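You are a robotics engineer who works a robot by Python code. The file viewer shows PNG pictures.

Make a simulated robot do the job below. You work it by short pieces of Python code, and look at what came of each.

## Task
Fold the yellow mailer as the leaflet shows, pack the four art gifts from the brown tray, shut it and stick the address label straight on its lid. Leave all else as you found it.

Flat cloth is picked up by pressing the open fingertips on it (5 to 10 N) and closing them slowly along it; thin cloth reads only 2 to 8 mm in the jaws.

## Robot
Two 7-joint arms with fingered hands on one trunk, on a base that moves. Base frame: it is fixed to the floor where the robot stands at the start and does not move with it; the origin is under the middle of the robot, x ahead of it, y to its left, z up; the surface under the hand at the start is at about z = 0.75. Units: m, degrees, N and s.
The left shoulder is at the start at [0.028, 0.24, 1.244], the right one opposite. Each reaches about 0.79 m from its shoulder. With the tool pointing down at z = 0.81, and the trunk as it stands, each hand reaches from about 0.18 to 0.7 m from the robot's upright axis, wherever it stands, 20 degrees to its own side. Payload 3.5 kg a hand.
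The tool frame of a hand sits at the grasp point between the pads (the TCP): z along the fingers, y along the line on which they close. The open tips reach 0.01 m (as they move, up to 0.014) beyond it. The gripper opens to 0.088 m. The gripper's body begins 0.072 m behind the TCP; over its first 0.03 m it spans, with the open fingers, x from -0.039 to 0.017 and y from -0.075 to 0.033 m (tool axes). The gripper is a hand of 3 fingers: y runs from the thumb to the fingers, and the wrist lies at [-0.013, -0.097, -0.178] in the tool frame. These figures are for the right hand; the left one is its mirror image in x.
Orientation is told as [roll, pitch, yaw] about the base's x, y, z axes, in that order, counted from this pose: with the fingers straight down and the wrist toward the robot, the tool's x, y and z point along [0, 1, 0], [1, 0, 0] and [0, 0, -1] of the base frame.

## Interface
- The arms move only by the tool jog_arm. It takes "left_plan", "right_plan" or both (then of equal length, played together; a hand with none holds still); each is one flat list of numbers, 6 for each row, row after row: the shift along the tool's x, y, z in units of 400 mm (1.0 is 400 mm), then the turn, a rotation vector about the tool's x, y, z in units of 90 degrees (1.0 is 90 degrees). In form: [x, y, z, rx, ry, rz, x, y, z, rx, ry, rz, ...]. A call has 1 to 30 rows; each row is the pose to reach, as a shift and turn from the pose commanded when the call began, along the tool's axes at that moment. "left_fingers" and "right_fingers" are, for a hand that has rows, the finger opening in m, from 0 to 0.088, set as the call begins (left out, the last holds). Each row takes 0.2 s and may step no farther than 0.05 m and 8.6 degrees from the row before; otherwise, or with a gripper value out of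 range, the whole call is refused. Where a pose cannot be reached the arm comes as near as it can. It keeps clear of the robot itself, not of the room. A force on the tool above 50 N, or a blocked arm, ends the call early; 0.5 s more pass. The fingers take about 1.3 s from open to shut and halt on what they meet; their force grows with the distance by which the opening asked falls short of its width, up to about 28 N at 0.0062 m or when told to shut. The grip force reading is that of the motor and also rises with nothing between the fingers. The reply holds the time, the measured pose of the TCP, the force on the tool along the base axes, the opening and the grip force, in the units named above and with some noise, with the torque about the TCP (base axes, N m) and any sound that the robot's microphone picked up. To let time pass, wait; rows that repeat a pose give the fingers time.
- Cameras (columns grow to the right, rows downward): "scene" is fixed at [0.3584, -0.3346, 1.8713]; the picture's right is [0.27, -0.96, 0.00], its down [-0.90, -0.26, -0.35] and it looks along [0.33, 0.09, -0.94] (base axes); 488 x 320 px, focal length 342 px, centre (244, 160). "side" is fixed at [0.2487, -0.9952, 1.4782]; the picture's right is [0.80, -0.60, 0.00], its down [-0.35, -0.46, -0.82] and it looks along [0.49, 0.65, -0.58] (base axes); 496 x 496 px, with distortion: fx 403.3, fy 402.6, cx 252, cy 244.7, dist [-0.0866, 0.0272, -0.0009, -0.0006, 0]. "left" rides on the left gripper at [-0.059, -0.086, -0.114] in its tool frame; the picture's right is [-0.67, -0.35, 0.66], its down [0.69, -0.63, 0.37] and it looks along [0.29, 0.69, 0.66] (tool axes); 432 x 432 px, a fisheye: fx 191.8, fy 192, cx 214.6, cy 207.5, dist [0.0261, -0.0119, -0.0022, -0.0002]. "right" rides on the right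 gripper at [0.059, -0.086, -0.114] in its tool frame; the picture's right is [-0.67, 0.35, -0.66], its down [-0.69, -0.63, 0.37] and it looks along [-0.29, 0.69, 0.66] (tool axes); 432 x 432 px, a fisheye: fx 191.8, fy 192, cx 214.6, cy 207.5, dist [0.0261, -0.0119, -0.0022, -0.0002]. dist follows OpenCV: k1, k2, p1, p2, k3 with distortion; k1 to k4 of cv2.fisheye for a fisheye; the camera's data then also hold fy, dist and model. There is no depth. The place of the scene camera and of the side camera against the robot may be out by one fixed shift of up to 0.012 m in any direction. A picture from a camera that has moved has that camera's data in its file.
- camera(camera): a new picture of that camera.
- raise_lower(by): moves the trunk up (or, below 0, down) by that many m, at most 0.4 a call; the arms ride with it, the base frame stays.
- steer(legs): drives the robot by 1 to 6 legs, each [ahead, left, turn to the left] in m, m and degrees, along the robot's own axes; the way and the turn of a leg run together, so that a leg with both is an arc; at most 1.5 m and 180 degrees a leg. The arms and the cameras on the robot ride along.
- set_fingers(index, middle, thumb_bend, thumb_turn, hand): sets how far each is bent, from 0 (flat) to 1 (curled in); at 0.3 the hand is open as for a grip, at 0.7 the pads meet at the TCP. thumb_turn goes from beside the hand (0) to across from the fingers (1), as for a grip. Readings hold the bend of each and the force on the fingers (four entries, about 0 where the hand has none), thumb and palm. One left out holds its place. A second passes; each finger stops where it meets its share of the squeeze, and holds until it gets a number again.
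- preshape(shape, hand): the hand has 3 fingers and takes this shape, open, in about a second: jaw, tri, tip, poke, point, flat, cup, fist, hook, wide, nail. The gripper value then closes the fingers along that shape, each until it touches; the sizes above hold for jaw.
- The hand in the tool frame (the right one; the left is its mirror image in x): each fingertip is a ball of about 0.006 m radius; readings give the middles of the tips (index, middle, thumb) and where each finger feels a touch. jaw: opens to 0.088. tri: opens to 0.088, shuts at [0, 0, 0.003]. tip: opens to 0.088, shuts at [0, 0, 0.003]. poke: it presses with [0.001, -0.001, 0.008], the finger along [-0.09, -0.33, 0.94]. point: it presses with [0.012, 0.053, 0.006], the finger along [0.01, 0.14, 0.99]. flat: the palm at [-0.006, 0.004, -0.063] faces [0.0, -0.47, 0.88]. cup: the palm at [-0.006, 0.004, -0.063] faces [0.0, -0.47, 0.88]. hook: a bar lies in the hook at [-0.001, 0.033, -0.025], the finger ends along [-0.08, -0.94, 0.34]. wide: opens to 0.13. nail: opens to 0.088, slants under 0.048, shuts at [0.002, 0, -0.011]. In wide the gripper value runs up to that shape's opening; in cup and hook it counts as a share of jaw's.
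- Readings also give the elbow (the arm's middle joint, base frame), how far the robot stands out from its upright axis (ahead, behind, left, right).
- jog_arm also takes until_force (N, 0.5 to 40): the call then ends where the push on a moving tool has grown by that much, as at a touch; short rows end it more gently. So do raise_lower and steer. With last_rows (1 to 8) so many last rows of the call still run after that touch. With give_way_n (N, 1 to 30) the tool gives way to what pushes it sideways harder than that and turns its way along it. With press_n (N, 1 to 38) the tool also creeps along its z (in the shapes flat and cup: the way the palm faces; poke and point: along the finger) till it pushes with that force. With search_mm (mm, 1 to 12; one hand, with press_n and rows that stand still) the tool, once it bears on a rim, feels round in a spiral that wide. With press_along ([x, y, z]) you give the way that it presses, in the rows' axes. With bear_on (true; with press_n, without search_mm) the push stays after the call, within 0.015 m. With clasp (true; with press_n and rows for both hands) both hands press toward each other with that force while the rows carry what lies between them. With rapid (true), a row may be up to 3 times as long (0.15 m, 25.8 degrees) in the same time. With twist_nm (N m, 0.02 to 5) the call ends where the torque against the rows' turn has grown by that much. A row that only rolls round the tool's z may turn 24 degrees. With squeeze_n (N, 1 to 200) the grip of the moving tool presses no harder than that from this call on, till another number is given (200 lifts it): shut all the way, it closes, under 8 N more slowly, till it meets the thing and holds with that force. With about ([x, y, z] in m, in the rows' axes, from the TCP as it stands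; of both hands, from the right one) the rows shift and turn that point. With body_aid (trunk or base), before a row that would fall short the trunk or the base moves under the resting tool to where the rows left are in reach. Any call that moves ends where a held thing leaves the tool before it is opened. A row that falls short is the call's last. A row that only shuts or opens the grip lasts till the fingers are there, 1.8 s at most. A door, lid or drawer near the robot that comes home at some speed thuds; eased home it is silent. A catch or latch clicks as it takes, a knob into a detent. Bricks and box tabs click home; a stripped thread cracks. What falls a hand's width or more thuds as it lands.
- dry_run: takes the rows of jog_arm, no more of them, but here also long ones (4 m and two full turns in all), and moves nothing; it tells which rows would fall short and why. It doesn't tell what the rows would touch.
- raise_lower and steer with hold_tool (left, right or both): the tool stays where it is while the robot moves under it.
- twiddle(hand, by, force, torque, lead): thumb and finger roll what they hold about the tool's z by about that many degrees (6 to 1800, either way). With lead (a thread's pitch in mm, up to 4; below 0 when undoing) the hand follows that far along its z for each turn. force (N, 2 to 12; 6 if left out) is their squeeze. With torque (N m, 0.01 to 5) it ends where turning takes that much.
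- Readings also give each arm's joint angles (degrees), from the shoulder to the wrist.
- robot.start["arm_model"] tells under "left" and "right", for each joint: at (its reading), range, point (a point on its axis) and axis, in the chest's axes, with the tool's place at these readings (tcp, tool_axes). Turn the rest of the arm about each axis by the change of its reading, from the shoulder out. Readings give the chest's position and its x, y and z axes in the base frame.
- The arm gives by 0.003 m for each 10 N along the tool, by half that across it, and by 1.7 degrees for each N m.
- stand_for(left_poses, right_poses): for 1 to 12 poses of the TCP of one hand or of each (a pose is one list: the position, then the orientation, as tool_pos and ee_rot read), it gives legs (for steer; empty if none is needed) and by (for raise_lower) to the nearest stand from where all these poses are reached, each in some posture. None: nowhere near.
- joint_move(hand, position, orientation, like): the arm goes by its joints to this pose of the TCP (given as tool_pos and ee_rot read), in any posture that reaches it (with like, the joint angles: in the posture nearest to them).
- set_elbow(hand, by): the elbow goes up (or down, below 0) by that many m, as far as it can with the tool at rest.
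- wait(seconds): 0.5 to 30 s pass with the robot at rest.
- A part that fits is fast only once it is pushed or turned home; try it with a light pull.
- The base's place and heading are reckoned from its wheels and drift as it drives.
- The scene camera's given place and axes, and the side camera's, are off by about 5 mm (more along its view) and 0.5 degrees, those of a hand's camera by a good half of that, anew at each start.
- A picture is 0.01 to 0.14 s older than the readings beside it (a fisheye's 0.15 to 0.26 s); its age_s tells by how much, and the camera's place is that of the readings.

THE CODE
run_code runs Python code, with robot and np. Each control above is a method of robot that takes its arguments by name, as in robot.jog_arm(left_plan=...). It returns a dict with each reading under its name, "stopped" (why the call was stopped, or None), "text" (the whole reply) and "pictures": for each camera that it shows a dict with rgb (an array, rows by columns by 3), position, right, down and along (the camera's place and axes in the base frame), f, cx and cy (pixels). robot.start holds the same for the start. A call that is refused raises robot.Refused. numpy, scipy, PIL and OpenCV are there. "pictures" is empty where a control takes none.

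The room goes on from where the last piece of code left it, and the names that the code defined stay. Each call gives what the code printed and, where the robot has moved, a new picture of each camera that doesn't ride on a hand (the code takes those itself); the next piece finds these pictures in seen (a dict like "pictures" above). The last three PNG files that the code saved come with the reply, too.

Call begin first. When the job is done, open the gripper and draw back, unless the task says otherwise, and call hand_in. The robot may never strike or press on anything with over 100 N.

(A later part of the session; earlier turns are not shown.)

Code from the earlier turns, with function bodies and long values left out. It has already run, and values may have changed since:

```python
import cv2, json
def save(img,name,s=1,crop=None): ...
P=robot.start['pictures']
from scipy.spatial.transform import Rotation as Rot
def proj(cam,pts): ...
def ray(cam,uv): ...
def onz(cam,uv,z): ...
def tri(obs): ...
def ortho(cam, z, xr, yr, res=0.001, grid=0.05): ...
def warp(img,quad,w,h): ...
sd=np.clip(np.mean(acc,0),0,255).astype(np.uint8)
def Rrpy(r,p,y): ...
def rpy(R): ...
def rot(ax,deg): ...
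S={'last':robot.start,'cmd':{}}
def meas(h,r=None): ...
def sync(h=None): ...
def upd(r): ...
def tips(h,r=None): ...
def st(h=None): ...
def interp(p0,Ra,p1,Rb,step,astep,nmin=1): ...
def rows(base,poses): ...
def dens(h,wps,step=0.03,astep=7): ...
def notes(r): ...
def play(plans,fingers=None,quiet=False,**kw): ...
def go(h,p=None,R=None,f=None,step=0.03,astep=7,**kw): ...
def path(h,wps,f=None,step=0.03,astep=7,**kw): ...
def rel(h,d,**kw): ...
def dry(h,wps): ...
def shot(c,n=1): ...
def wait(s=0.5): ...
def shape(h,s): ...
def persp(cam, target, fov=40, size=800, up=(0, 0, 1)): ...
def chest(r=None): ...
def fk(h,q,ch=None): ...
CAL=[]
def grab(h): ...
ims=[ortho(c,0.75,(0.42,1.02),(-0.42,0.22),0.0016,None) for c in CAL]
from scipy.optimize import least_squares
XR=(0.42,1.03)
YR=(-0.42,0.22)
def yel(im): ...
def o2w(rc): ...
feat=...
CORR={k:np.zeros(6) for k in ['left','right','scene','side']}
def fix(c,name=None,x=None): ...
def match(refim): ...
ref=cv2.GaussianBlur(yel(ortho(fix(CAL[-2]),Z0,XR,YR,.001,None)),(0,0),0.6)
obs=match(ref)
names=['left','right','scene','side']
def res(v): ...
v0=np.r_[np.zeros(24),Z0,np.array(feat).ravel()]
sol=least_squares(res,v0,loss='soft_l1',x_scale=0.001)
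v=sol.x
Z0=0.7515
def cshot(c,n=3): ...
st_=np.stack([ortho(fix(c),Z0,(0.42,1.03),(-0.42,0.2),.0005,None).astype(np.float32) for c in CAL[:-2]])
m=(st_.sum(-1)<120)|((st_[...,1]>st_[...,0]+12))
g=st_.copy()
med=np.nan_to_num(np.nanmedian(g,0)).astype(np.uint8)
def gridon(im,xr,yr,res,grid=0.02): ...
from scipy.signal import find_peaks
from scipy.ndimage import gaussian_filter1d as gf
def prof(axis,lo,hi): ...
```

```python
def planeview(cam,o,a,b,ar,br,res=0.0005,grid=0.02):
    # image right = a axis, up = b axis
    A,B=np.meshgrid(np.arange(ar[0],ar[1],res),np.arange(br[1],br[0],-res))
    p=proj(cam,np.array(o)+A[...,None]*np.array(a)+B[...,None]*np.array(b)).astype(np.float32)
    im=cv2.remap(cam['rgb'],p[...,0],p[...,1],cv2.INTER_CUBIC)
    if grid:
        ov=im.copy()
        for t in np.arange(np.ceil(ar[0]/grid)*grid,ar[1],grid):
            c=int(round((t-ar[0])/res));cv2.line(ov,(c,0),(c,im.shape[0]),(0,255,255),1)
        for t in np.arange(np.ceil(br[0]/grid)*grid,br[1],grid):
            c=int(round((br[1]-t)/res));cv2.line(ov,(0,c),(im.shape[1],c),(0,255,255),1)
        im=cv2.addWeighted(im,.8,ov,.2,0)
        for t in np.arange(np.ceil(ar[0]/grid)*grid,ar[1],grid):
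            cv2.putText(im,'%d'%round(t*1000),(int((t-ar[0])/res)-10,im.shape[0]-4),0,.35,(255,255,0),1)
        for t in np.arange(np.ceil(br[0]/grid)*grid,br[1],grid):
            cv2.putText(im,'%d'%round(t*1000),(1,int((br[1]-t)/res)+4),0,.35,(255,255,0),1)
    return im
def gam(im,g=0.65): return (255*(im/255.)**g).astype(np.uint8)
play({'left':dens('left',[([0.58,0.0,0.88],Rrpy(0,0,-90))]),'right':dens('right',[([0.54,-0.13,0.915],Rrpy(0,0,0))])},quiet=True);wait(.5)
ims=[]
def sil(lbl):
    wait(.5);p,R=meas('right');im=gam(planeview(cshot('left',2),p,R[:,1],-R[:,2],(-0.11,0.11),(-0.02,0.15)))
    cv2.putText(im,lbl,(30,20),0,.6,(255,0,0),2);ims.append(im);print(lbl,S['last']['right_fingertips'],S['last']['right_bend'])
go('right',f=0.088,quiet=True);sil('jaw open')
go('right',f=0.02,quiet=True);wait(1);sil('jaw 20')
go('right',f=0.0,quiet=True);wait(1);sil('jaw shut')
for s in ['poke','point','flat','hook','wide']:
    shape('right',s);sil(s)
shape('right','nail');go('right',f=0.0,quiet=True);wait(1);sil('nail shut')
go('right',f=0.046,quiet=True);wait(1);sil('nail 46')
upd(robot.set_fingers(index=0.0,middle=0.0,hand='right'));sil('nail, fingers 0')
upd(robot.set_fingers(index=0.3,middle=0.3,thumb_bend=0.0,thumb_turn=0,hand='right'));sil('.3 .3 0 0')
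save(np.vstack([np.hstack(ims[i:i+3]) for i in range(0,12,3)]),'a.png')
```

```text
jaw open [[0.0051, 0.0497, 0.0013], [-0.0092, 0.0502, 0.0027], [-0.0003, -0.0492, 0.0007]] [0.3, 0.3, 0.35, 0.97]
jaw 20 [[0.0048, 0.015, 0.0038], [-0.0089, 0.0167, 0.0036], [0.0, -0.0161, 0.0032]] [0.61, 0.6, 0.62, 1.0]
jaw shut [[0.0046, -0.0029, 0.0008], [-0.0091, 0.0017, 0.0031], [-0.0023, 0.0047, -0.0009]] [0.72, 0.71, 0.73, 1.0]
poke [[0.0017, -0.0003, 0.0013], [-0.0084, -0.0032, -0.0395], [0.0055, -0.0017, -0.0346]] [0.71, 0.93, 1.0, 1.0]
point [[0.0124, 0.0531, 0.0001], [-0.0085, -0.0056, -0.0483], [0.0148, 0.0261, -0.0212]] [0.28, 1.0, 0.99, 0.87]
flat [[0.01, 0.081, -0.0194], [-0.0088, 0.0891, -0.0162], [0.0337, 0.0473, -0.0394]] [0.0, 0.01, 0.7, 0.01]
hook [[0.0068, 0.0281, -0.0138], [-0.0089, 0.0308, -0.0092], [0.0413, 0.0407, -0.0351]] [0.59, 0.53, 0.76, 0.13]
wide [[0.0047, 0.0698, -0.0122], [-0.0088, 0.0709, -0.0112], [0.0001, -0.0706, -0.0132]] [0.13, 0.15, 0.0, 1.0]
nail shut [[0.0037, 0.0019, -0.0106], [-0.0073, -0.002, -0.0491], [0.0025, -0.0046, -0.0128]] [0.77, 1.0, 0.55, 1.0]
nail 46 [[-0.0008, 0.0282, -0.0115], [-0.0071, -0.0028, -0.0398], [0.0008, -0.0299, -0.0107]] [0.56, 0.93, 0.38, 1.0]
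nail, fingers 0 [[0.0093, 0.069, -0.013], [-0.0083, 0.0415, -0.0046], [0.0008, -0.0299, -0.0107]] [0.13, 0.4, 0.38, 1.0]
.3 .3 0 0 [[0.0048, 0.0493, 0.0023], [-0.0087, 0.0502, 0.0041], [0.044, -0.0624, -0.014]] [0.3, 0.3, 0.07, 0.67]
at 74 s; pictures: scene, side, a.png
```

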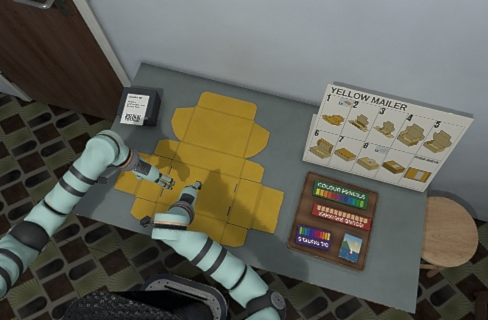

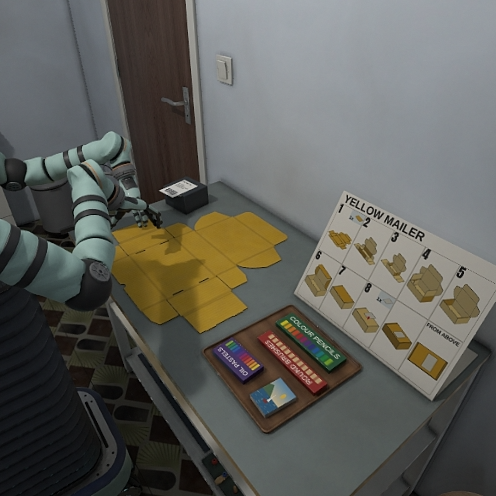

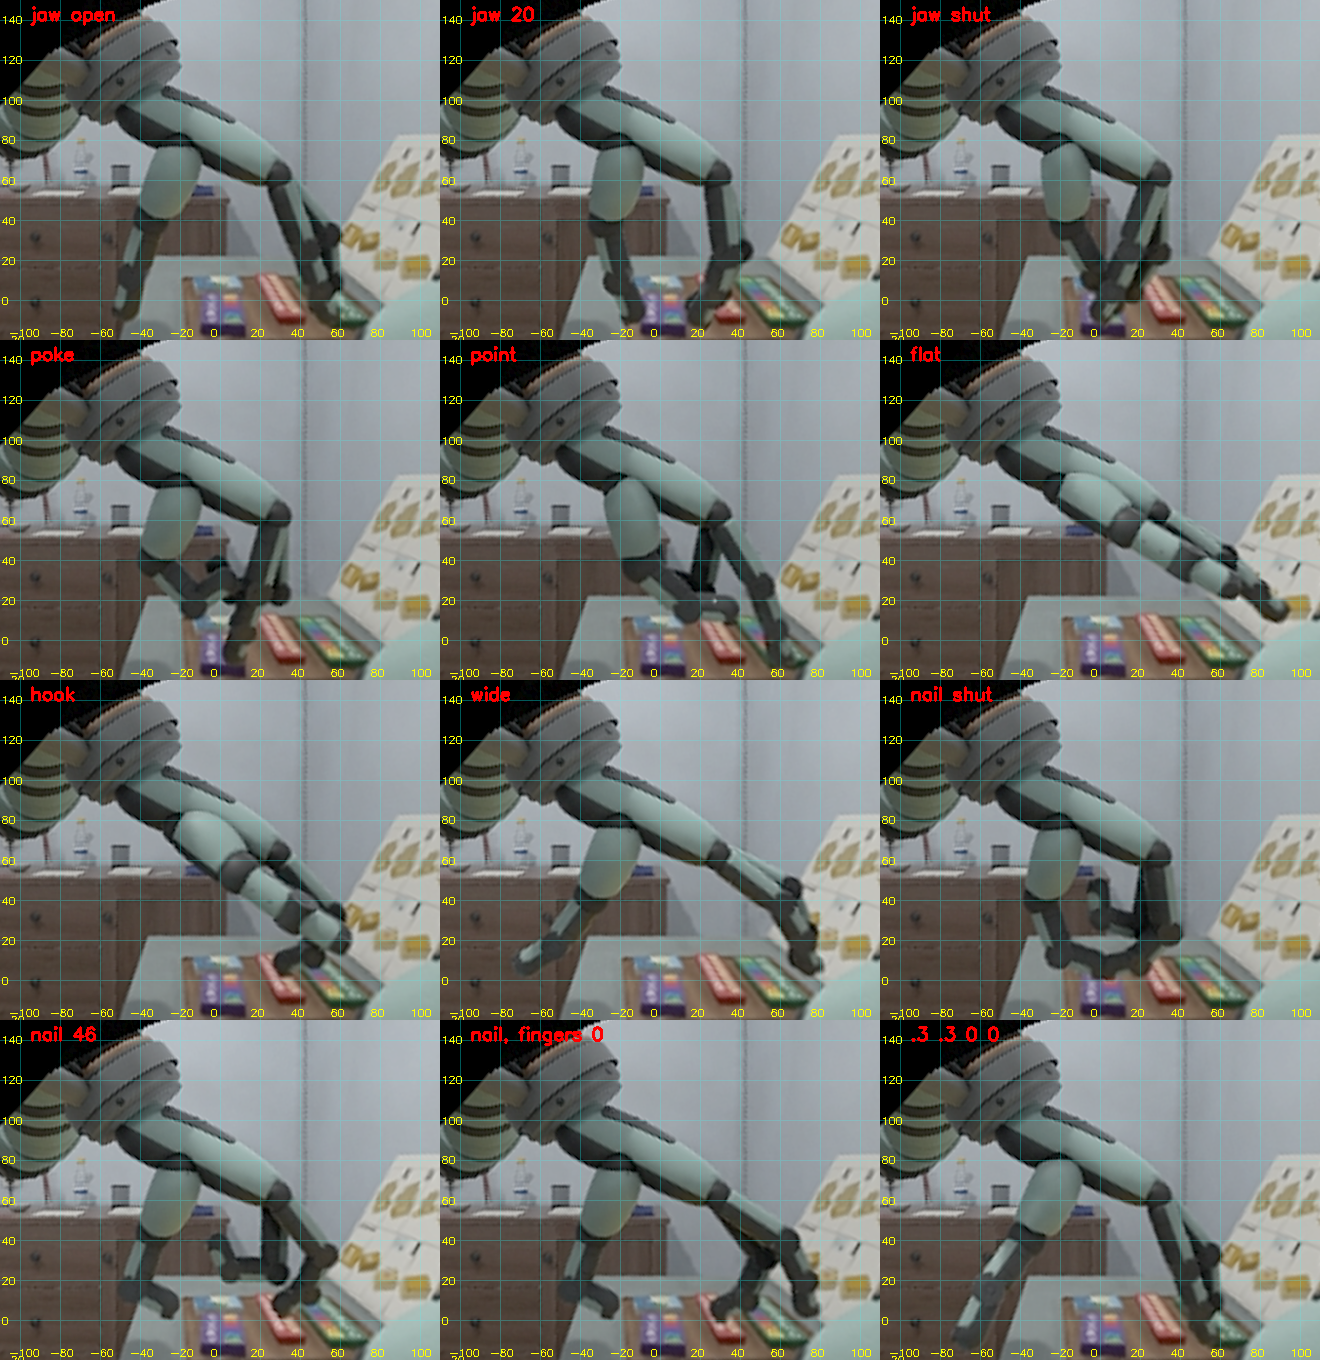

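```python
go('right',[0.50,-0.20,0.88],Rrpy(0,0,0),quiet=True)
shape('left','poke');shape('right','nail');go('right',f=0.04,quiet=True);wait(1)
for i in range(3): upd(robot.set_fingers(index=0.0,middle=0.0,hand='right'))
print(S['last']['right_fingertips'],S['last']['left_fingertips'])
go('left',[0.635,-0.04,0.775],Rrpy(0,0,-90),quiet=True);wait(.5);st('left')
r=rel('left',[0,0,-0.025],step=0.002,until_force=2.0);st('left');print(tips('left'))
r=wait(.5);st('left');print(r['text'])
```

```text
[[0.0105, 0.0797, -0.0202], [-0.0093, 0.0886, -0.0163], [0.0005, -0.0278, -0.0118]] [[-0.0022, 0.0006, 0.0029], [0.0081, -0.0023, -0.0395], [-0.0049, -0.0032, -0.0337]]
L p [0.6326, -0.0394, 0.7764] rot [0.2, 0.2, -90.1] F [-0.5, -0.8, 0.0] w 0.0001 ff [0.0, 0.1, 0.1, 0.0, 0.0, 0.0] q [56, 5, -15, 20, 84, -78, -71]
  >> left hand out of reach, approached as far as the arm can: row 4 (row 4: the arm is stretched; short by 0.005 m and 0.0 degrees) | left joints allow a turn about the tool's z of: [0.0, -100.0]
  SHORT left [-0.0026  0.001   0.0233] 0.2
L p [0.6324, -0.039, 0.7733] rot [0.1, 0.1, -90.1] F [-0.7, 0.7, 0.6] w 0.0001 ff [0.1, 0.0, 0.1, 0.0, 0.0, 0.1] q [58, 4, -17, 14, 86, -75, -75]
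[[ 0.63020403 -0.0395911   0.77039512]
 [ 0.64043493 -0.03678299  0.81281803]
 [ 0.62744668 -0.03585016  0.80699693]]
L p [0.6323, -0.0392, 0.7732] rot [0.1, 0.1, -90.1] F [0.1, 0.7, 0.4] w 0.0001 ff [0.0, 0.0, 0.0, 0.0, 0.0, 0.0] q [58, 4, -16, 14, 86, -75, -75]
time: 88.7
left_tool_pos: [0.6323, -0.0392, 0.7732]
left_ee_rot: [0.1, 0.1, -90.1]
left_force: [0.1, 0.7, 0.4]
left_mean force: [-0.06, -0.05, 0.18]
left_torque: [-0.03, -0.01, 0.02]
left_gripper_width: 0.0001
left_gripper_force: 0.1
left_shape: poke
left_bend: [0.71, 0.93, 1.0, 1.0]
left_finger forces: [0.0, 0.0, 0.0, 0.0, 0.0, 0.0]
left_fingertips: [[-0.0022, 0.0006, 0.0029], [0.0081, -0.0023, -0.0395], [-0.0049, -0.0032, -0.0337]]
left_joint angles: [58.2, 4.1, -16.5, 14.5, 86.5, -75.3, -74.7]
left_elbow: [0.3936, 0.0992, 1.0936]
right_tool_pos: [0.4989, -0.1998, 0.8831]
right_ee_rot: [0.3, 0.0, -0.2]
right_force: [-0.4, 1.2, -0.4]
right_mean force: [-0.03, 0.22, -0.05]
right_torque: [0.04, -0.01, -0.02]
right_gripper_width: 0.0934
right_gripper_force: 0.0
right_shape: fingers
right_bend: [0.01, 0.0, 0.38, 1.0]
right_finger forces: [0.1, 0.0, 0.0, 0.0, 0.0, 0.1]
right_fingertips: [[0.0095, 0.0812, -0.021], [-0.0088, 0.0898, -0.016], [0.0005, -0.0278, -0.0118]]
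right_joint angles: [30.9, 33.2, -53.9, 118.5, 42.5, -107.4, 101.8]
right_elbow: [0.2863, -0.4732, 1.0222]
trunk travel left (down, up): [-0.32, 0.135]
robot x, y, heading: [0.0941, -0.1048, -0.2]
stands out: [0.596, 0.257, 0.305, 0.44]
chest position: [0.0845, -0.1043, 1.2446]
chest axes: [[0.9986, -0.0025, -0.0524], [0.0025, 1.0, 0.0004], [0.0524, -0.0005, 0.9986]]
at 89 s; pictures: scene, side
```

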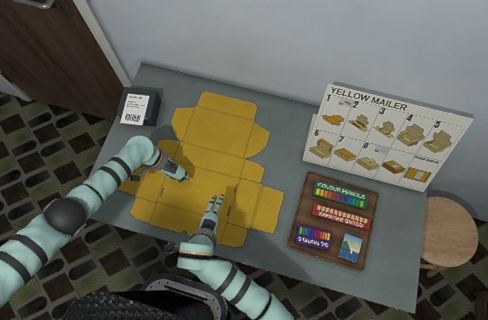

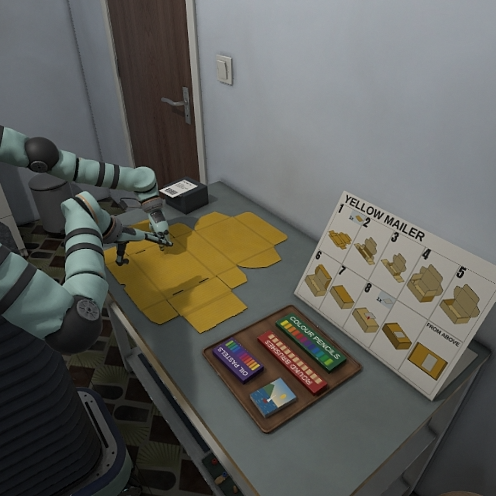

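```python
play({'left':dens('left',[([0.58,0.02,0.97],Rrpy(0,0,-70))]),'right':dens('right',[([0.50,-0.25,0.97],Rrpy(0,0,0))])},quiet=True)
r=upd(robot.raise_lower(by=-0.11));notes(r);sync();st();print(r['chest position'],r['chest axes'],r['stands out'],r['trunk travel left (down, up)'],r['left_elbow'],r['right_elbow'])
```

```text
L p [0.5781, 0.0206, 0.861] rot [0.1, -0.1, -69.9] F [-0.3, 1.6, 0.2] w 0.0001 ff [0.0, 0.0, 0.1, 0.0, 0.0, 0.1] q [50, 52, -40, 107, 98, -76, 3]
R p [0.4983, -0.2502, 0.8628] rot [0.3, 0.0, -0.1] F [-0.5, -0.4, -0.5] w 0.0934 ff [0.1, 0.0, 0.1, 0.0, 0.1, 0.1] q [32, 37, -34, 138, 66, -133, 107]
[0.1171, -0.103, 1.1321] [[0.987, -0.0025, -0.1609], [0.0025, 1.0, -0.0002], [0.1609, -0.0002, 0.987]] [0.514, 0.257, 0.508, 0.467] [-0.21, 0.245] [0.3644, 0.3288, 1.0017] [0.3039, -0.4987, 0.9081]
at 93 s; pictures: scene, side
```

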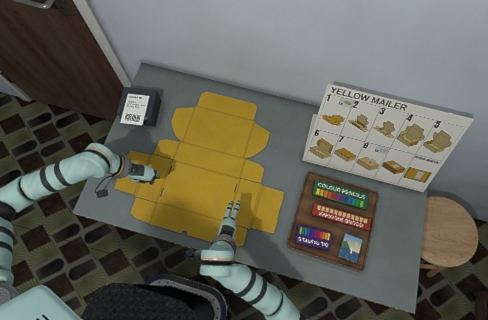

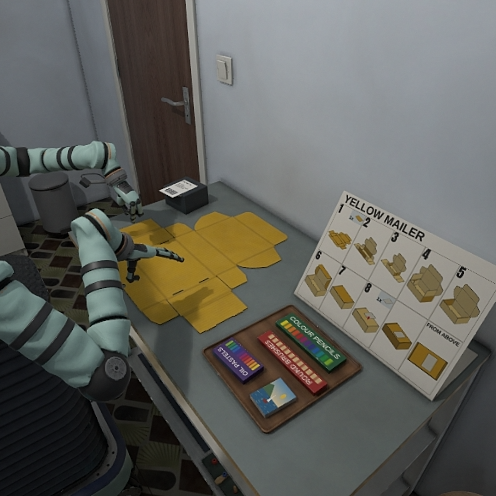

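```python
dry('right',[([0.49,-0.18,0.80],Rrpy(0,0,0)),([0.49,-0.18,0.748],Rrpy(0,0,0)),([0.60,-0.18,0.80],Rrpy(0,0,0))])
go('left',[0.635,-0.04,0.772],Rrpy(0,0,-80),quiet=True);wait(.5);st('left')
r=rel('left',[0,0,-0.018],step=0.001,until_force=2.0);st('left');print(tips('left'))
r=wait(.5);st('left');print(r['left_mean force'],tips('left')[0])
```

```text
every row is in reach
right fingertips at the last pose, as now bent (base frame): [[0.683, -0.171, 0.82], [0.691, -0.19, 0.815], [0.575, -0.181, 0.811]]
L p [0.6352, -0.0416, 0.7701] rot [0.1, 0.2, -80.2] F [-0.2, 0.4, 0.4] w 0.0001 ff [0.0, 0.0, 0.1, 0.1, 0.1, 0.1] q [55, 32, -45, 76, 98, -74, -23]
  >> left joints allow a turn about the tool's z of: [60.0, -150.0] | stopped in row 11 (left hand): the force on the tool changed by as much as was asked; the commanded pose now lies on the row's line, as far along as the tool got
  stopped: stopped in row 11 (left hand): the force on the tool changed by as much as was asked; the commanded pose now lies on the row's line, as far along as the tool got
L p [0.6365, -0.0415, 0.7623] rot [0.0, 0.2, -80.2] F [0.1, 0.5, 0.4] w 0.0001 ff [0.0, 0.0, 0.0, 0.0, 0.0, 0.0] q [54, 31, -45, 75, 98, -73, -24]
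[[ 0.6338139  -0.04063693  0.76010455]
 [ 0.64411379 -0.03799075  0.80180779]
 [ 0.63114686 -0.03929666  0.79601096]]
L p [0.6352, -0.0418, 0.7612] rot [0.0, 0.2, -80.2] F [0.0, -0.1, -0.9] w 0.0001 ff [0.1, 0.0, 0.0, 0.1, 0.0, 0.1] q [54, 31, -45, 75, 98, -73, -24]
[0.24, -0.08, -0.39] [ 0.6325139  -0.04093693  0.75900455]
at 98 s; pictures: scene, side
```

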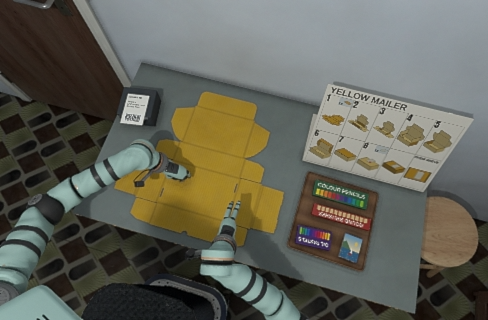

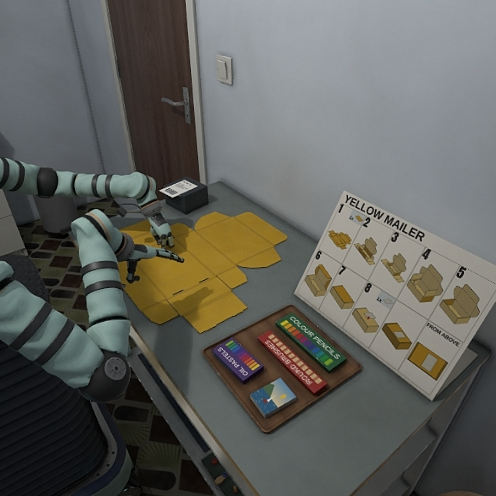

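```python
def avg(h,n=4):
    ps=[];Fs=[];ts=[]
    for i in range(n):
        r=upd(robot.wait(seconds=0.5));ps.append(r[h+'_tool_pos']);Fs.append(r[h+'_mean force']);ts.append(tips(h))
    print(h,'avg p',np.round(np.mean(ps,0),4),'F',np.round(np.mean(Fs,0),2),'cmd',np.round(S['cmd'][h][0],4),'ff',r[h+'_finger forces'],'tips',np.round(np.mean(ts,0),4).tolist())
    return np.mean(ps,0),np.mean(Fs,0),np.mean(ts,0)
def bear(h,n,rowsn=10):
    p,R=S['cmd'][h]
    return play({h:[(p,R)]*rowsn},press_n=n,bear_on=True,press_along=[float(x) for x in R.T@np.array([0,0,-1.])])
r=bear('left',7);avg('left')
go('right',[0.484,-0.175,0.765],Rrpy(0,0,0),quiet=True);avg('right',2)
r=rel('right',[0,0,-0.024],step=0.001,until_force=2.0);avg('right');st()
cr=cshot('right');save(persp(cr,tips('right')[2],50,800)['rgb'],'a.png')
cl=cshot('left');save(persp(cl,tips('right')[2],50,800)['rgb'],'b.png')
```

```text
>> left joints allow a turn about the tool's z of: [50.0, -150.0]
left avg p [ 0.6351 -0.042   0.7612] F [-0.17  1.11  6.47] cmd [ 0.635  -0.0416  0.7594] ff [6.2, 0.0, 0.0, 0.1, 0.1, 0.1] tips [[0.6331, -0.0422, 0.7595], [0.6427, -0.0384, 0.8008], [0.6297, -0.0397, 0.7949]]
right avg p [ 0.486  -0.1757  0.7644] F [-0.18  0.    0.02] cmd [ 0.484 -0.175  0.765] ff [0.0, 0.1, 0.0, 0.1, 0.1, 0.0] tips [[0.5673, -0.1664, 0.7852], [0.5754, -0.185, 0.78], [0.4582, -0.175, 0.7762]]
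  >> right joints allow a turn about the tool's z of: [50.0, -320.0] | stopped in row 20 (right hand): the force on the tool changed by as much as was asked; the commanded pose now lies on the row's line, as far along as the tool got
  stopped: stopped in row 20 (right hand): the force on the tool changed by as much as was asked; the commanded pose now lies on the row's line, as far along as the tool got
right avg p [ 0.4856 -0.1755  0.7455] F [ 0.26 -0.22  0.93] cmd [ 0.4859 -0.1754  0.7455] ff [0.1, 0.0, 0.0, 0.0, 0.8, 0.1] tips [[0.5669, -0.1662, 0.7662], [0.575, -0.1848, 0.7609], [0.4578, -0.1748, 0.7574]]
L p [0.6362, -0.0404, 0.7621] rot [0.1, 0.1, -80.2] F [-1.1, 2.8, 6.8] w 0.0001 ff [7.1, 0.1, 0.0, 0.0, 0.0, 0.0] q [54, 31, -45, 75, 98, -73, -25]
R p [0.4855, -0.1755, 0.7455] rot [-0.3, 0.2, -0.2] F [-0.4, -0.2, 0.9] w 0.0932 ff [0.1, 0.0, 0.0, 0.0, 0.8, 0.1] q [30, 29, -56, 121, 36, -113, 105]
at 113 s; pictures: scene, side, a.png, b.png
```

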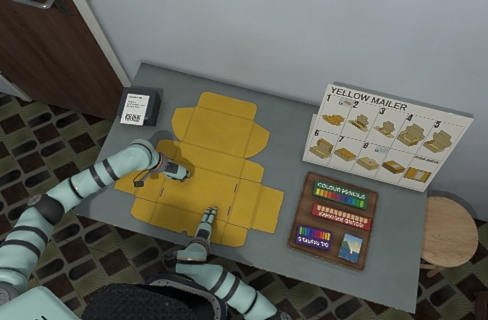

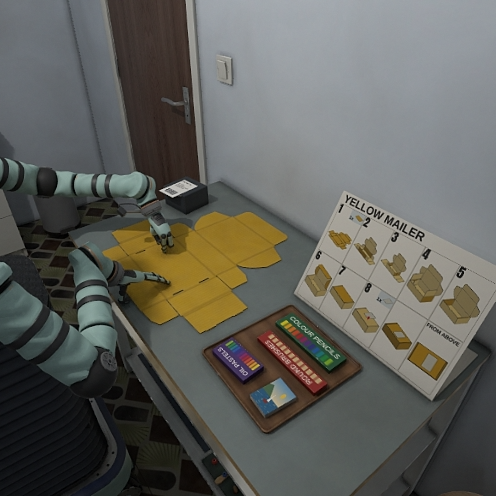

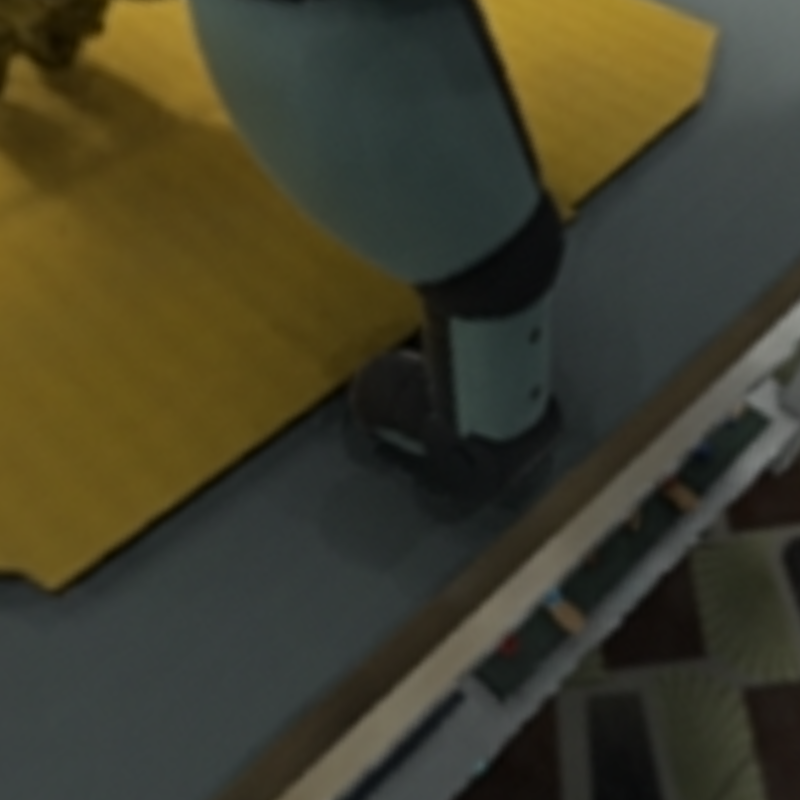

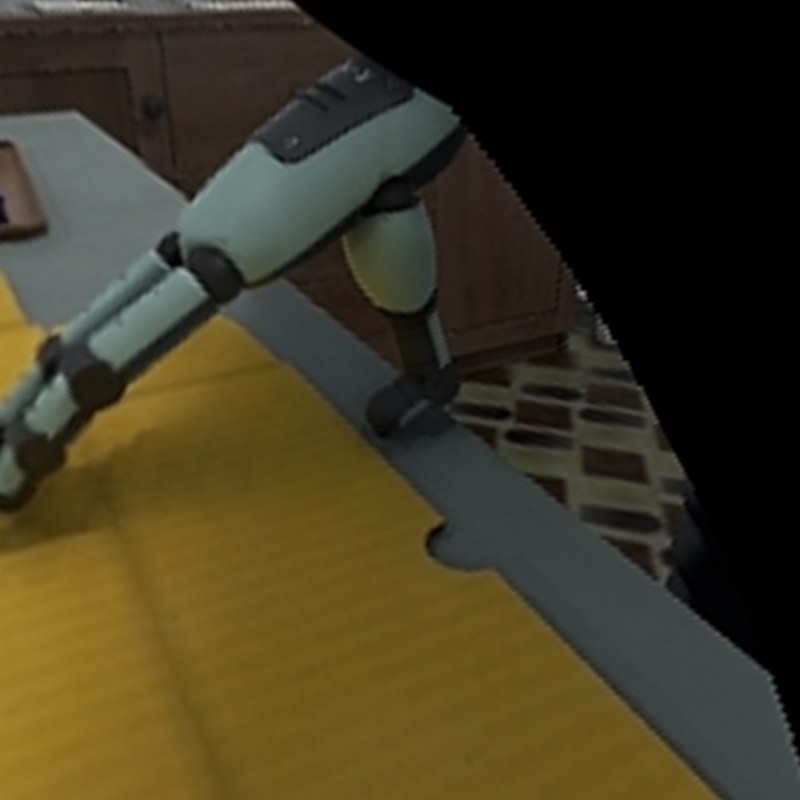

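```python
def slide(h,d,n=2.0,step=0.002):
    p,R=S['cmd'][h]
    return play({h:dens(h,[(p+np.array(d),R)],step)},press_n=n,press_along=[float(x) for x in R.T@np.array([0,0,-1.])],quiet=True)
ims=[]
for d in [0.008,0.004,0.004]:
    r=slide('right',[d,0,0]);print(r['right_force'],r['left_force'],r['right_finger forces'],np.round(tips('right')[2],4))
    cl=cshot('left');cr=cshot('right');t=tips('right')[2]
    ims.append(np.vstack([gam(persp(cl,t,25,450)['rgb']),gam(persp(cr,t,30,450)['rgb'])]))
save(np.hstack(ims),'a.png')
```

```text
[-3.1, 0.4, 2.6] [-0.2, 2.9, 6.8] [0.0, 0.0, 0.0, 0.1, 5.1, 0.0] [ 0.4651 -0.1745  0.7565]
[-6.6, -1.6, 5.9] [0.8, 1.7, 6.9] [0.0, 0.1, 0.0, 0.0, 7.9, 0.0] [ 0.4674 -0.176   0.7596]
[-5.0, 0.2, 2.7] [0.9, 1.2, 6.8] [0.0, 0.1, 0.1, 0.0, 6.6, 0.1] [ 0.4718 -0.1763  0.7567]
at 116 s; pictures: scene, side, a.png
```

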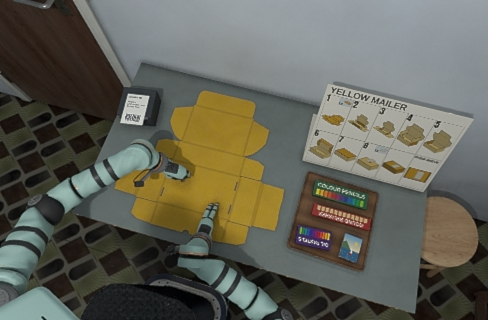

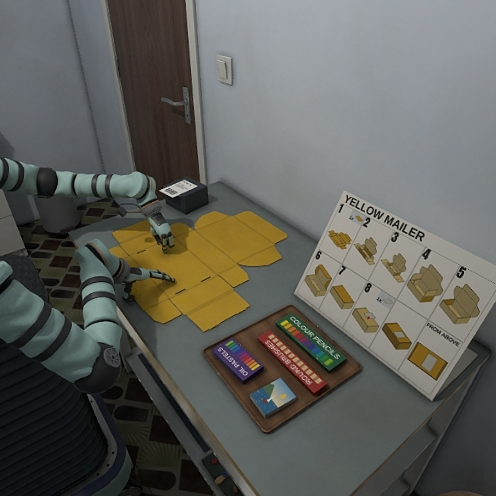

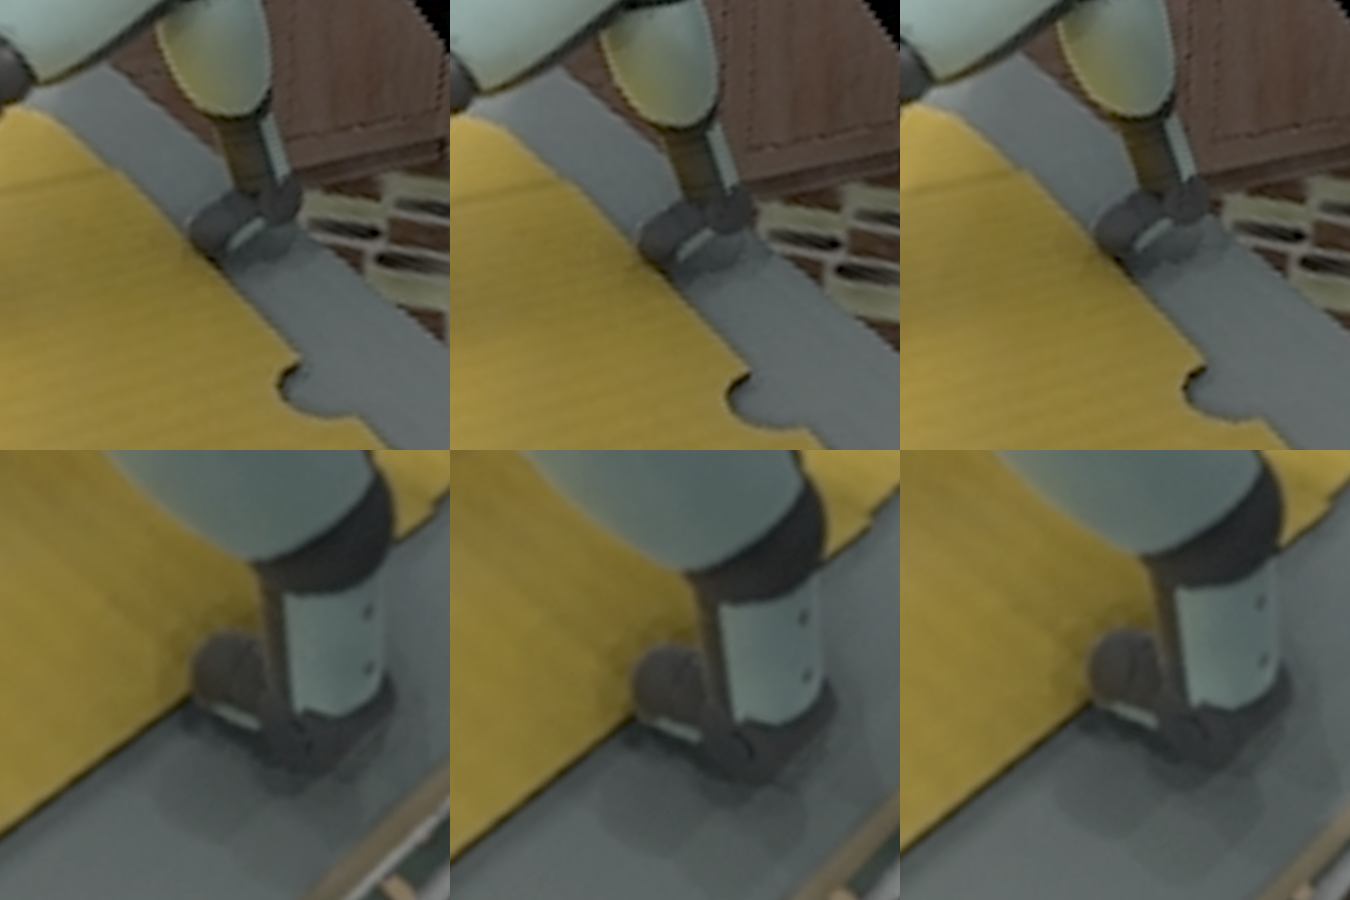

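```python
ims=[]
for d in [(0.0005,0,0.004),(0.0005,0,0.004),(0.001,0,0.005)]:
    r=rel('right',d,step=0.001,quiet=True);print(r['right_force'],r['left_force'],r['right_finger forces'],np.round(tips('right')[2],4))
    cl=cshot('left');cr=cshot('right');t=tips('right')[2]
    ims.append(np.vstack([gam(persp(cl,t,25,450)['rgb']),gam(persp(cr,t,30,450)['rgb'])]))
save(np.hstack(ims),'a.png')
```

```text
[-2.6, -0.8, 0.0] [1.6, 0.1, 6.9] [0.0, 0.0, 0.0, 0.0, 2.7, 0.0] [ 0.4716 -0.1751  0.7606]
[-0.1, -0.3, -0.7] [1.3, -0.4, 7.2] [0.0, 0.1, 0.0, 0.0, 0.0, 0.0] [ 0.4764 -0.176   0.7641]
[-0.2, 0.5, -0.4] [2.2, -0.4, 7.6] [0.1, 0.1, 0.0, 0.0, 0.1, 0.0] [ 0.4771 -0.1756  0.7704]
at 120 s; pictures: scene, side, a.png
```

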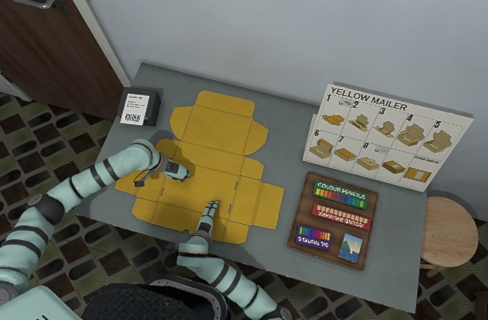

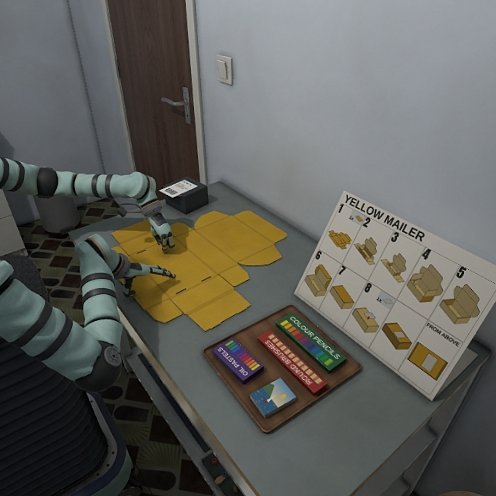

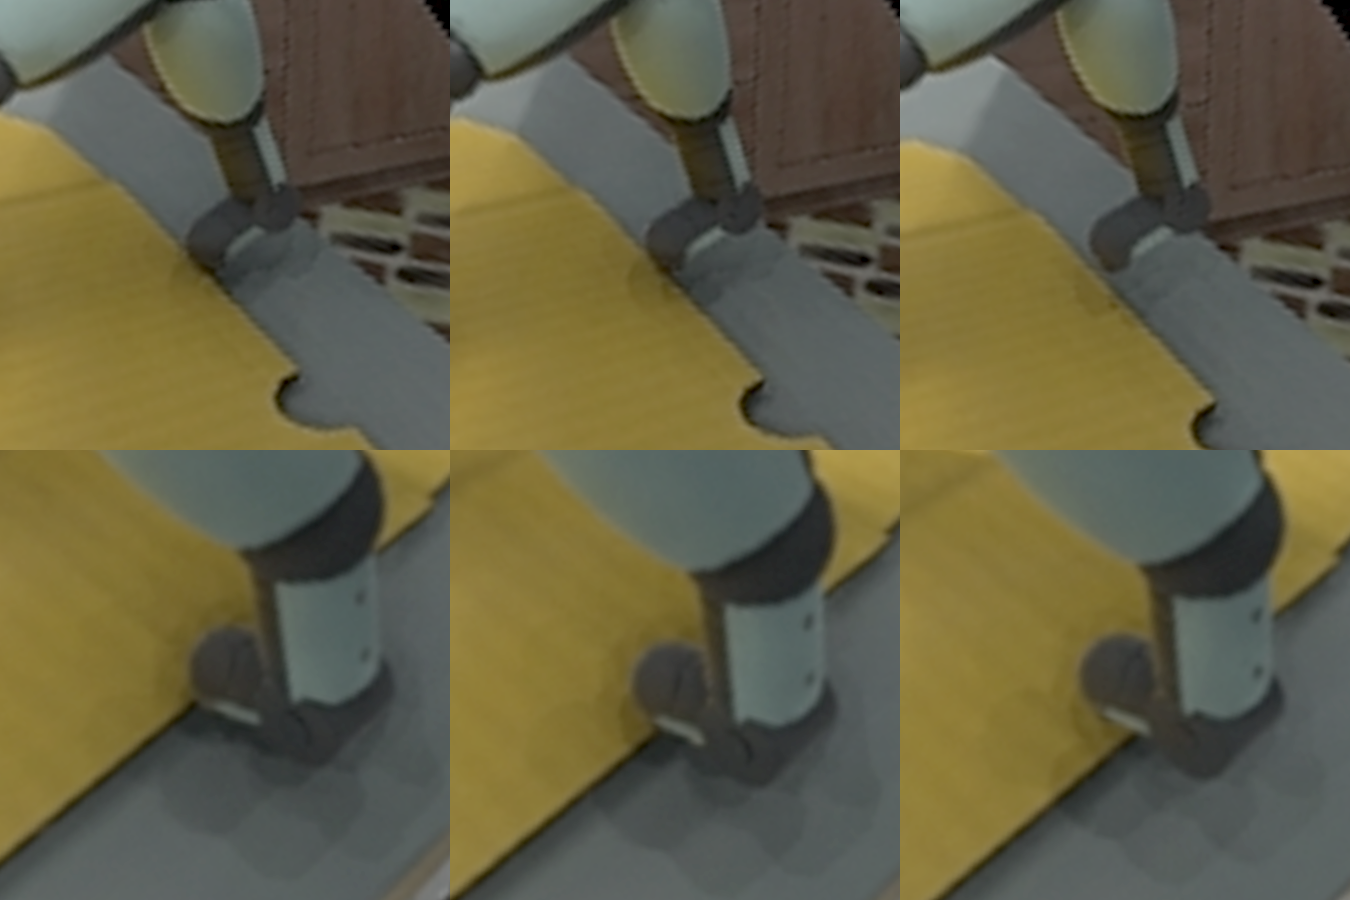

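```python
ZT=0.7505
B=dict(x=0.6225,y=-0.1085,yaw=0.5,z=ZT+0.001,pitch=0,roll=0,F=0,Bk=0,eFL=0,eFR=0,eBL=0,eBR=0,lid=0,wL=0,wR=0,tuck=0,sL=0,sR=0,pL=0,pR=0,iL=0,iR=0)
HU,HV,H,LID=0.0775,0.124,0.074,0.150
def fold(d,n,a):
    a=np.radians(a);return d*np.cos(a)+n*np.sin(a),-d*np.sin(a)+n*np.cos(a)
def bframe(b=None):
    b=b or B;return np.array([b['x'],b['y'],b['z']]),Rot.from_euler('xyz',[b['roll'],b['pitch'],b['yaw']],degrees=True).as_matrix()
def bw(p,b=None):
    o,M=bframe(b);return o+np.asarray(p,float)@M.T
def wb(p,b=None):
    o,M=bframe(b);return (np.asarray(p,float)-o)@M
def wire(b=None):
    b=b or B;U,V,W=np.eye(3);o={}
    def poly(org,a,c,pts): return np.array([org+a*s+c*t for s,t in pts])
    o['base']=poly(0*U,U,V,[(-HU,-HV),(HU,-HV),(HU,HV),(-HU,HV)])
    for nm,sg,k in [('F',-1,'F'),('Bk',1,'B')]:
        d,n=fold(U*sg,W,b[nm]);org=U*sg*HU
        o[nm]=poly(org,d,V,[(0,-.1205),(H,-.1205),(H,.1205),(0,.1205)])
        for sd_,s2 in [('L',1),('R',-1)]:
            e,_=fold(V*s2,n,b['e'+k+sd_])
            o['e'+k+sd_]=poly(org+V*s2*.1205,d,e,[(.003,0),(.003,.073),(.056,.073),(.069,.05),(.072,0)])
        if sg==1:
            org=org+d*H;d,n=fold(d,n,b['lid'])
            o['lid']=poly(org,d,V,[(0,-.113),(LID,-.113),(LID,.113),(0,.113)])
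            for sd_,s2 in [('L',1),('R',-1)]:
                e,_=fold(V*s2,n,b['w'+sd_])
                o['w'+sd_]=poly(org+V*s2*.113,d,e,[(.002,0),(.006,.015),(.02,.035),(.065,.065),(.122,.065),(.144,0)])
            org=org+d*LID;d,n=fold(d,n,b['tuck'])
            o['tuck']=poly(org,d,V,[(0,-.108),(.055,-.108),(.065,-.103),(.068,-.093),(.068,.093),(.065,.103),(.055,.108),(0,.108)])
    for sd_,s2 in [('L',1),('R',-1)]:
        org=V*s2*HV;d,n=fold(V*s2,W,b['s'+sd_]);o['s'+sd_]=poly(org,d,U,[(0,-.0785),(H,-.0785),(H,.0785),(0,.0785)])
        org=org+d*H;d,n=fold(d,n,b['p'+sd_]);o['p'+sd_]=poly(org,d,U,[(0,-.075),(.008,-.075),(.008,.075),(0,.075)])
        org=org+d*.008;d,n=fold(d,n,b['i'+sd_]);o['i'+sd_]=poly(org,d,U,[(0,-.074),(.0715,-.072),(.0715,.072),(0,.074)])
        for j,s3 in enumerate([1,-1]): o['slot%s%d'%(sd_,j)]=poly(V*s2*.117,U*s3,V,[(.025,-.002),(.056,-.002),(.056,.002),(.025,.002)])
    return {k:bw(v,b) for k,v in o.items()}
def zoom(cam,s,crop=None):
    o=dict(cam);x0,y0,x1,y1=crop or (0,0,cam['rgb'].shape[1],cam['rgb'].shape[0])
    o['rgb']=cv2.resize(cam['rgb'][y0:y1,x0:x1],None,fx=s,fy=s,interpolation=cv2.INTER_CUBIC)
    o['f']=cam['f']*s;o['fy']=cam.get('fy',cam['f'])*s;o['cx']=(cam['cx']-x0+.5)*s-.5;o['cy']=(cam['cy']-y0+.5)*s-.5;return o
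def over(cam,b=None,only=None,g=0.8,alpha=0.6):
    im=gam(cam['rgb'],g);ov=im.copy()
    for k,pl in wire(b).items():
        if only and k not in only: continue
        for i in range(len(pl)):
            q=proj(cam,np.linspace(pl[i],pl[(i+1)%len(pl)],10))
            if (q>-900).all() and np.abs(q).max()<1e4: cv2.polylines(ov,[np.round(q*16).astype(np.int32)],False,(255,0,60),1,cv2.LINE_AA,4)
    return cv2.addWeighted(ov,alpha,im,1-alpha,0)
def fixed(b=None,ov=True,name='a.png'):
    global csc,csd
    csc=zoom(cshot('scene',3),4,(100,90,300,290));csd=zoom(cshot('side',3),4,(70,160,270,360))
    save(np.hstack([over(c,b,alpha=0.6 if ov else 0) for c in (csc,csd)]),name)
REF=cv2.GaussianBlur(yel(med),(0,0),1.5);B0=dict(B)
def sheetpose(cam,panels,b=None):
    # align visible flat panels with the reference picture
    b=dict(b or B);W0=wire(B0);mk=np.zeros(REF.shape,np.uint8)
    for k in W0:
        if k in panels: cv2.fillPoly(mk,[np.int32([[(0.2-p[1])/.0005,(1.03-p[0])/.0005] for p in W0[k]])],1)
    mk=cv2.dilate(mk,np.ones((21,21),np.uint8));ii,jj=np.nonzero(mk[::3,::3]);ii*=3;jj*=3
    L=wb(np.stack([1.03-ii*.0005,0.2-jj*.0005,np.full(len(ii),B0['z'])],1),B0);t=REF[ii,jj]
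    from scipy.ndimage import map_coordinates as mc
    Y=yel(cam['rgb'])
    x=np.array([b['x'],b['y'],b['yaw']])
    for sg in (2.5,0.7):
        Yb=cv2.GaussianBlur(Y,(0,0),sg)
        def f(x):
            b.update(x=x[0],y=x[1],yaw=x[2]);q=proj(cam,bw(L,b));return mc(Yb,[q[:,1],q[:,0]],order=1)-t
        x=least_squares(f,x,loss='soft_l1',f_scale=0.05,x_scale=[.001,.001,.3],diff_step=None).x
    return dict(x=round(x[0],4),y=round(x[1],4),yaw=round(x[2],2))
allp=list(wire().keys())
q=sheetpose(cshot('scene'),allp);print(q,sheetpose(cshot('side'),allp));B.update(q)
fixed()
```

```text
{'x': np.float64(0.6281), 'y': np.float64(-0.1089), 'yaw': np.float64(2.13)} {'x': np.float64(0.6284), 'y': np.float64(-0.1094), 'yaw': np.float64(2.04)}
at 120 s; pictures: a.png
```

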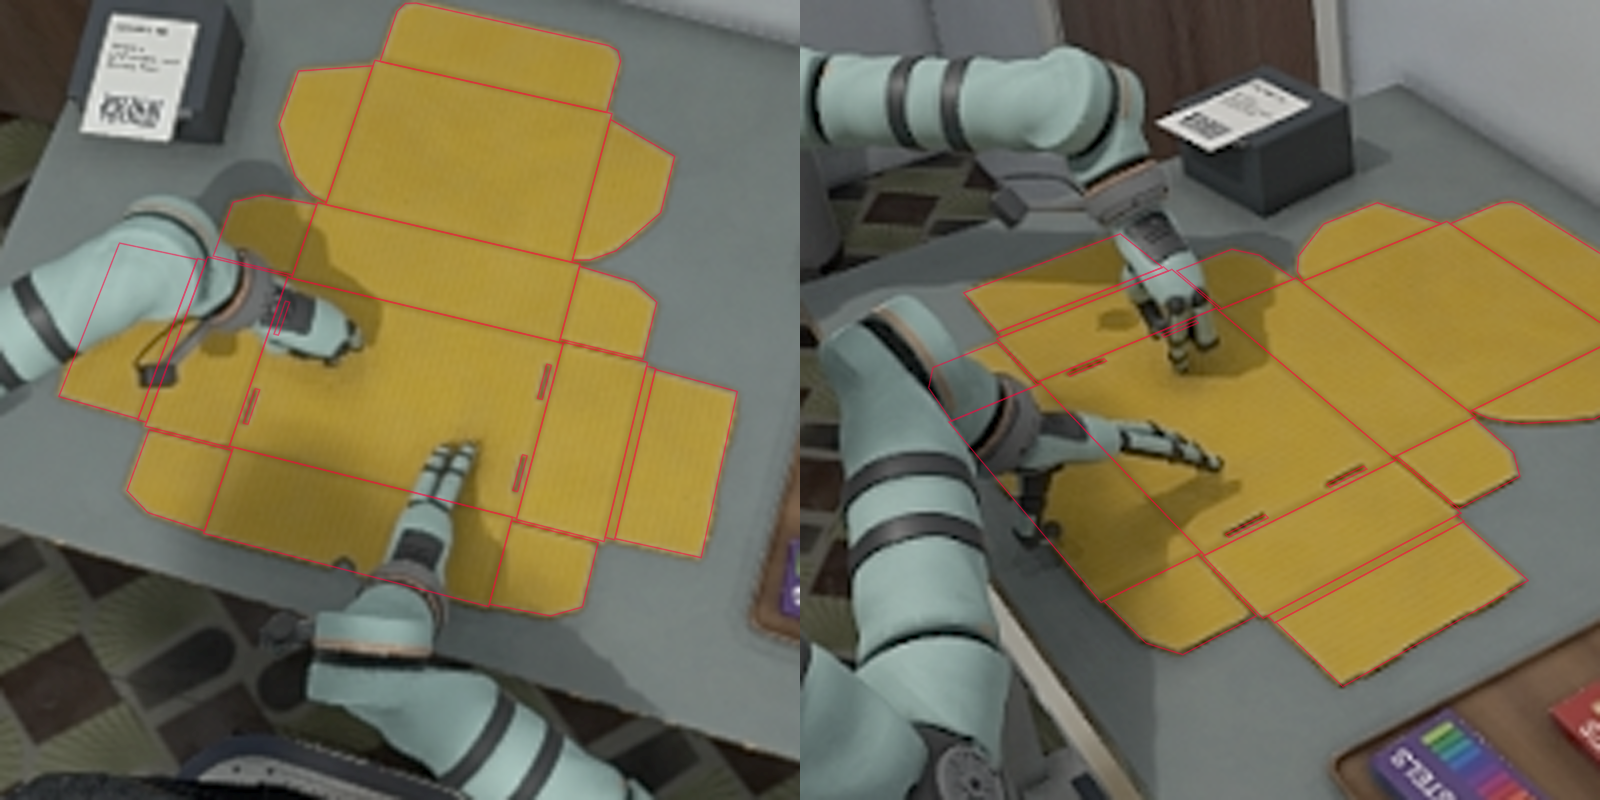

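```python
rel('right',[0,0,0.06],quiet=True)
shape('right','poke');wait(1)
go('right',[0.625,-0.185,0.80],Rrpy(0,0,50),quiet=True)
go('right',[0.625,-0.185,0.768],quiet=True)
r=rel('right',[0,0,-0.012],step=0.001,until_force=2.0,quiet=True)
bear('right',6);pr,_,tr=avg('right',2);pl,_,tl=avg('left',2)
Bt=dict(B);Bt.update(x=0.556,y=-0.105,yaw=0.3)
dl=bw(wb(tl[0]),Bt)-tl[0];dr=bw(wb(tr[0]),Bt)-tr[0];print(dl,dr)
def both(dl,dr,n):
    pl,Rl=S['cmd']['left'];pr,Rr=S['cmd']['right']
    return {'left':[(pl+np.array(dl)*i/n,Rl) for i in range(1,n+1)],'right':[(pr+np.array(dr)*i/n,Rr) for i in range(1,n+1)]}
r=play(both(dl*.4,dr*.4,8),press_n=6,bear_on=True,press_along=[0,0,1]);st()
q=sheetpose(cshot('scene'),allp,dict(B,x=B['x']-0.025));print(q);B.update(q);fixed()
```

```text
>> right joints allow a turn about the tool's z of: [120.0, -100.0] | stopped in row 10 (right hand): the force on the tool changed by as much as was asked; the commanded pose now lies on the row's line, as far along as the tool got
  stopped: stopped in row 10 (right hand): the force on the tool changed by as much as was asked; the commanded pose now lies on the row's line, as far along as the tool got
  >> right joints allow a turn about the tool's z of: [120.0, -100.0]
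right avg p [ 0.6232 -0.1832  0.7623] F [-0.5   0.14  6.  ] cmd [ 0.6231 -0.1831  0.7603] ff [5.0, 0.0, 0.0, 0.0, 0.0, 0.0] tips [[0.6215, -0.1825, 0.7593], [0.6268, -0.1909, 0.8015], [0.6178, -0.1815, 0.7965]]
left avg p [ 0.6367 -0.0406  0.7628] F [1.89 0.25 6.74] cmd [ 0.635  -0.0416  0.7594] ff [6.6, 0.1, 0.0, 0.0, 0.0, 0.0] tips [[0.636, -0.044, 0.7601], [0.6441, -0.0369, 0.8023], [0.6312, -0.0382, 0.7965]]
[-0.07003164  0.00361366  0.        ] [-0.07444812  0.0041469   0.        ]
  >> left joints allow a turn about the tool's z of: [90.0, -140.0] | right joints allow a turn about the tool's z of: [110.0, -240.0]
L p [0.6079, -0.0389, 0.7621] rot [0.2, 0.0, -80.3] F [2.2, -0.2, 6.5] w 0.0001 ff [5.9, 0.0, 0.0, 0.0, 0.1, 0.0] q [51, 34, -46, 84, 95, -72, -20]
R p [0.5958, -0.1819, 0.7621] rot [-0.3, -0.3, 50.0] F [1.7, -0.6, 3.4] w 0.0 ff [3.5, 0.0, 0.1, 0.0, 0.1, 0.0] q [45, 39, -48, 100, 66, -66, 24]
{'x': np.float64(0.6282), 'y': np.float64(-0.1086), 'yaw': np.float64(2.11)}
at 135 s; pictures: scene, side, a.png
```

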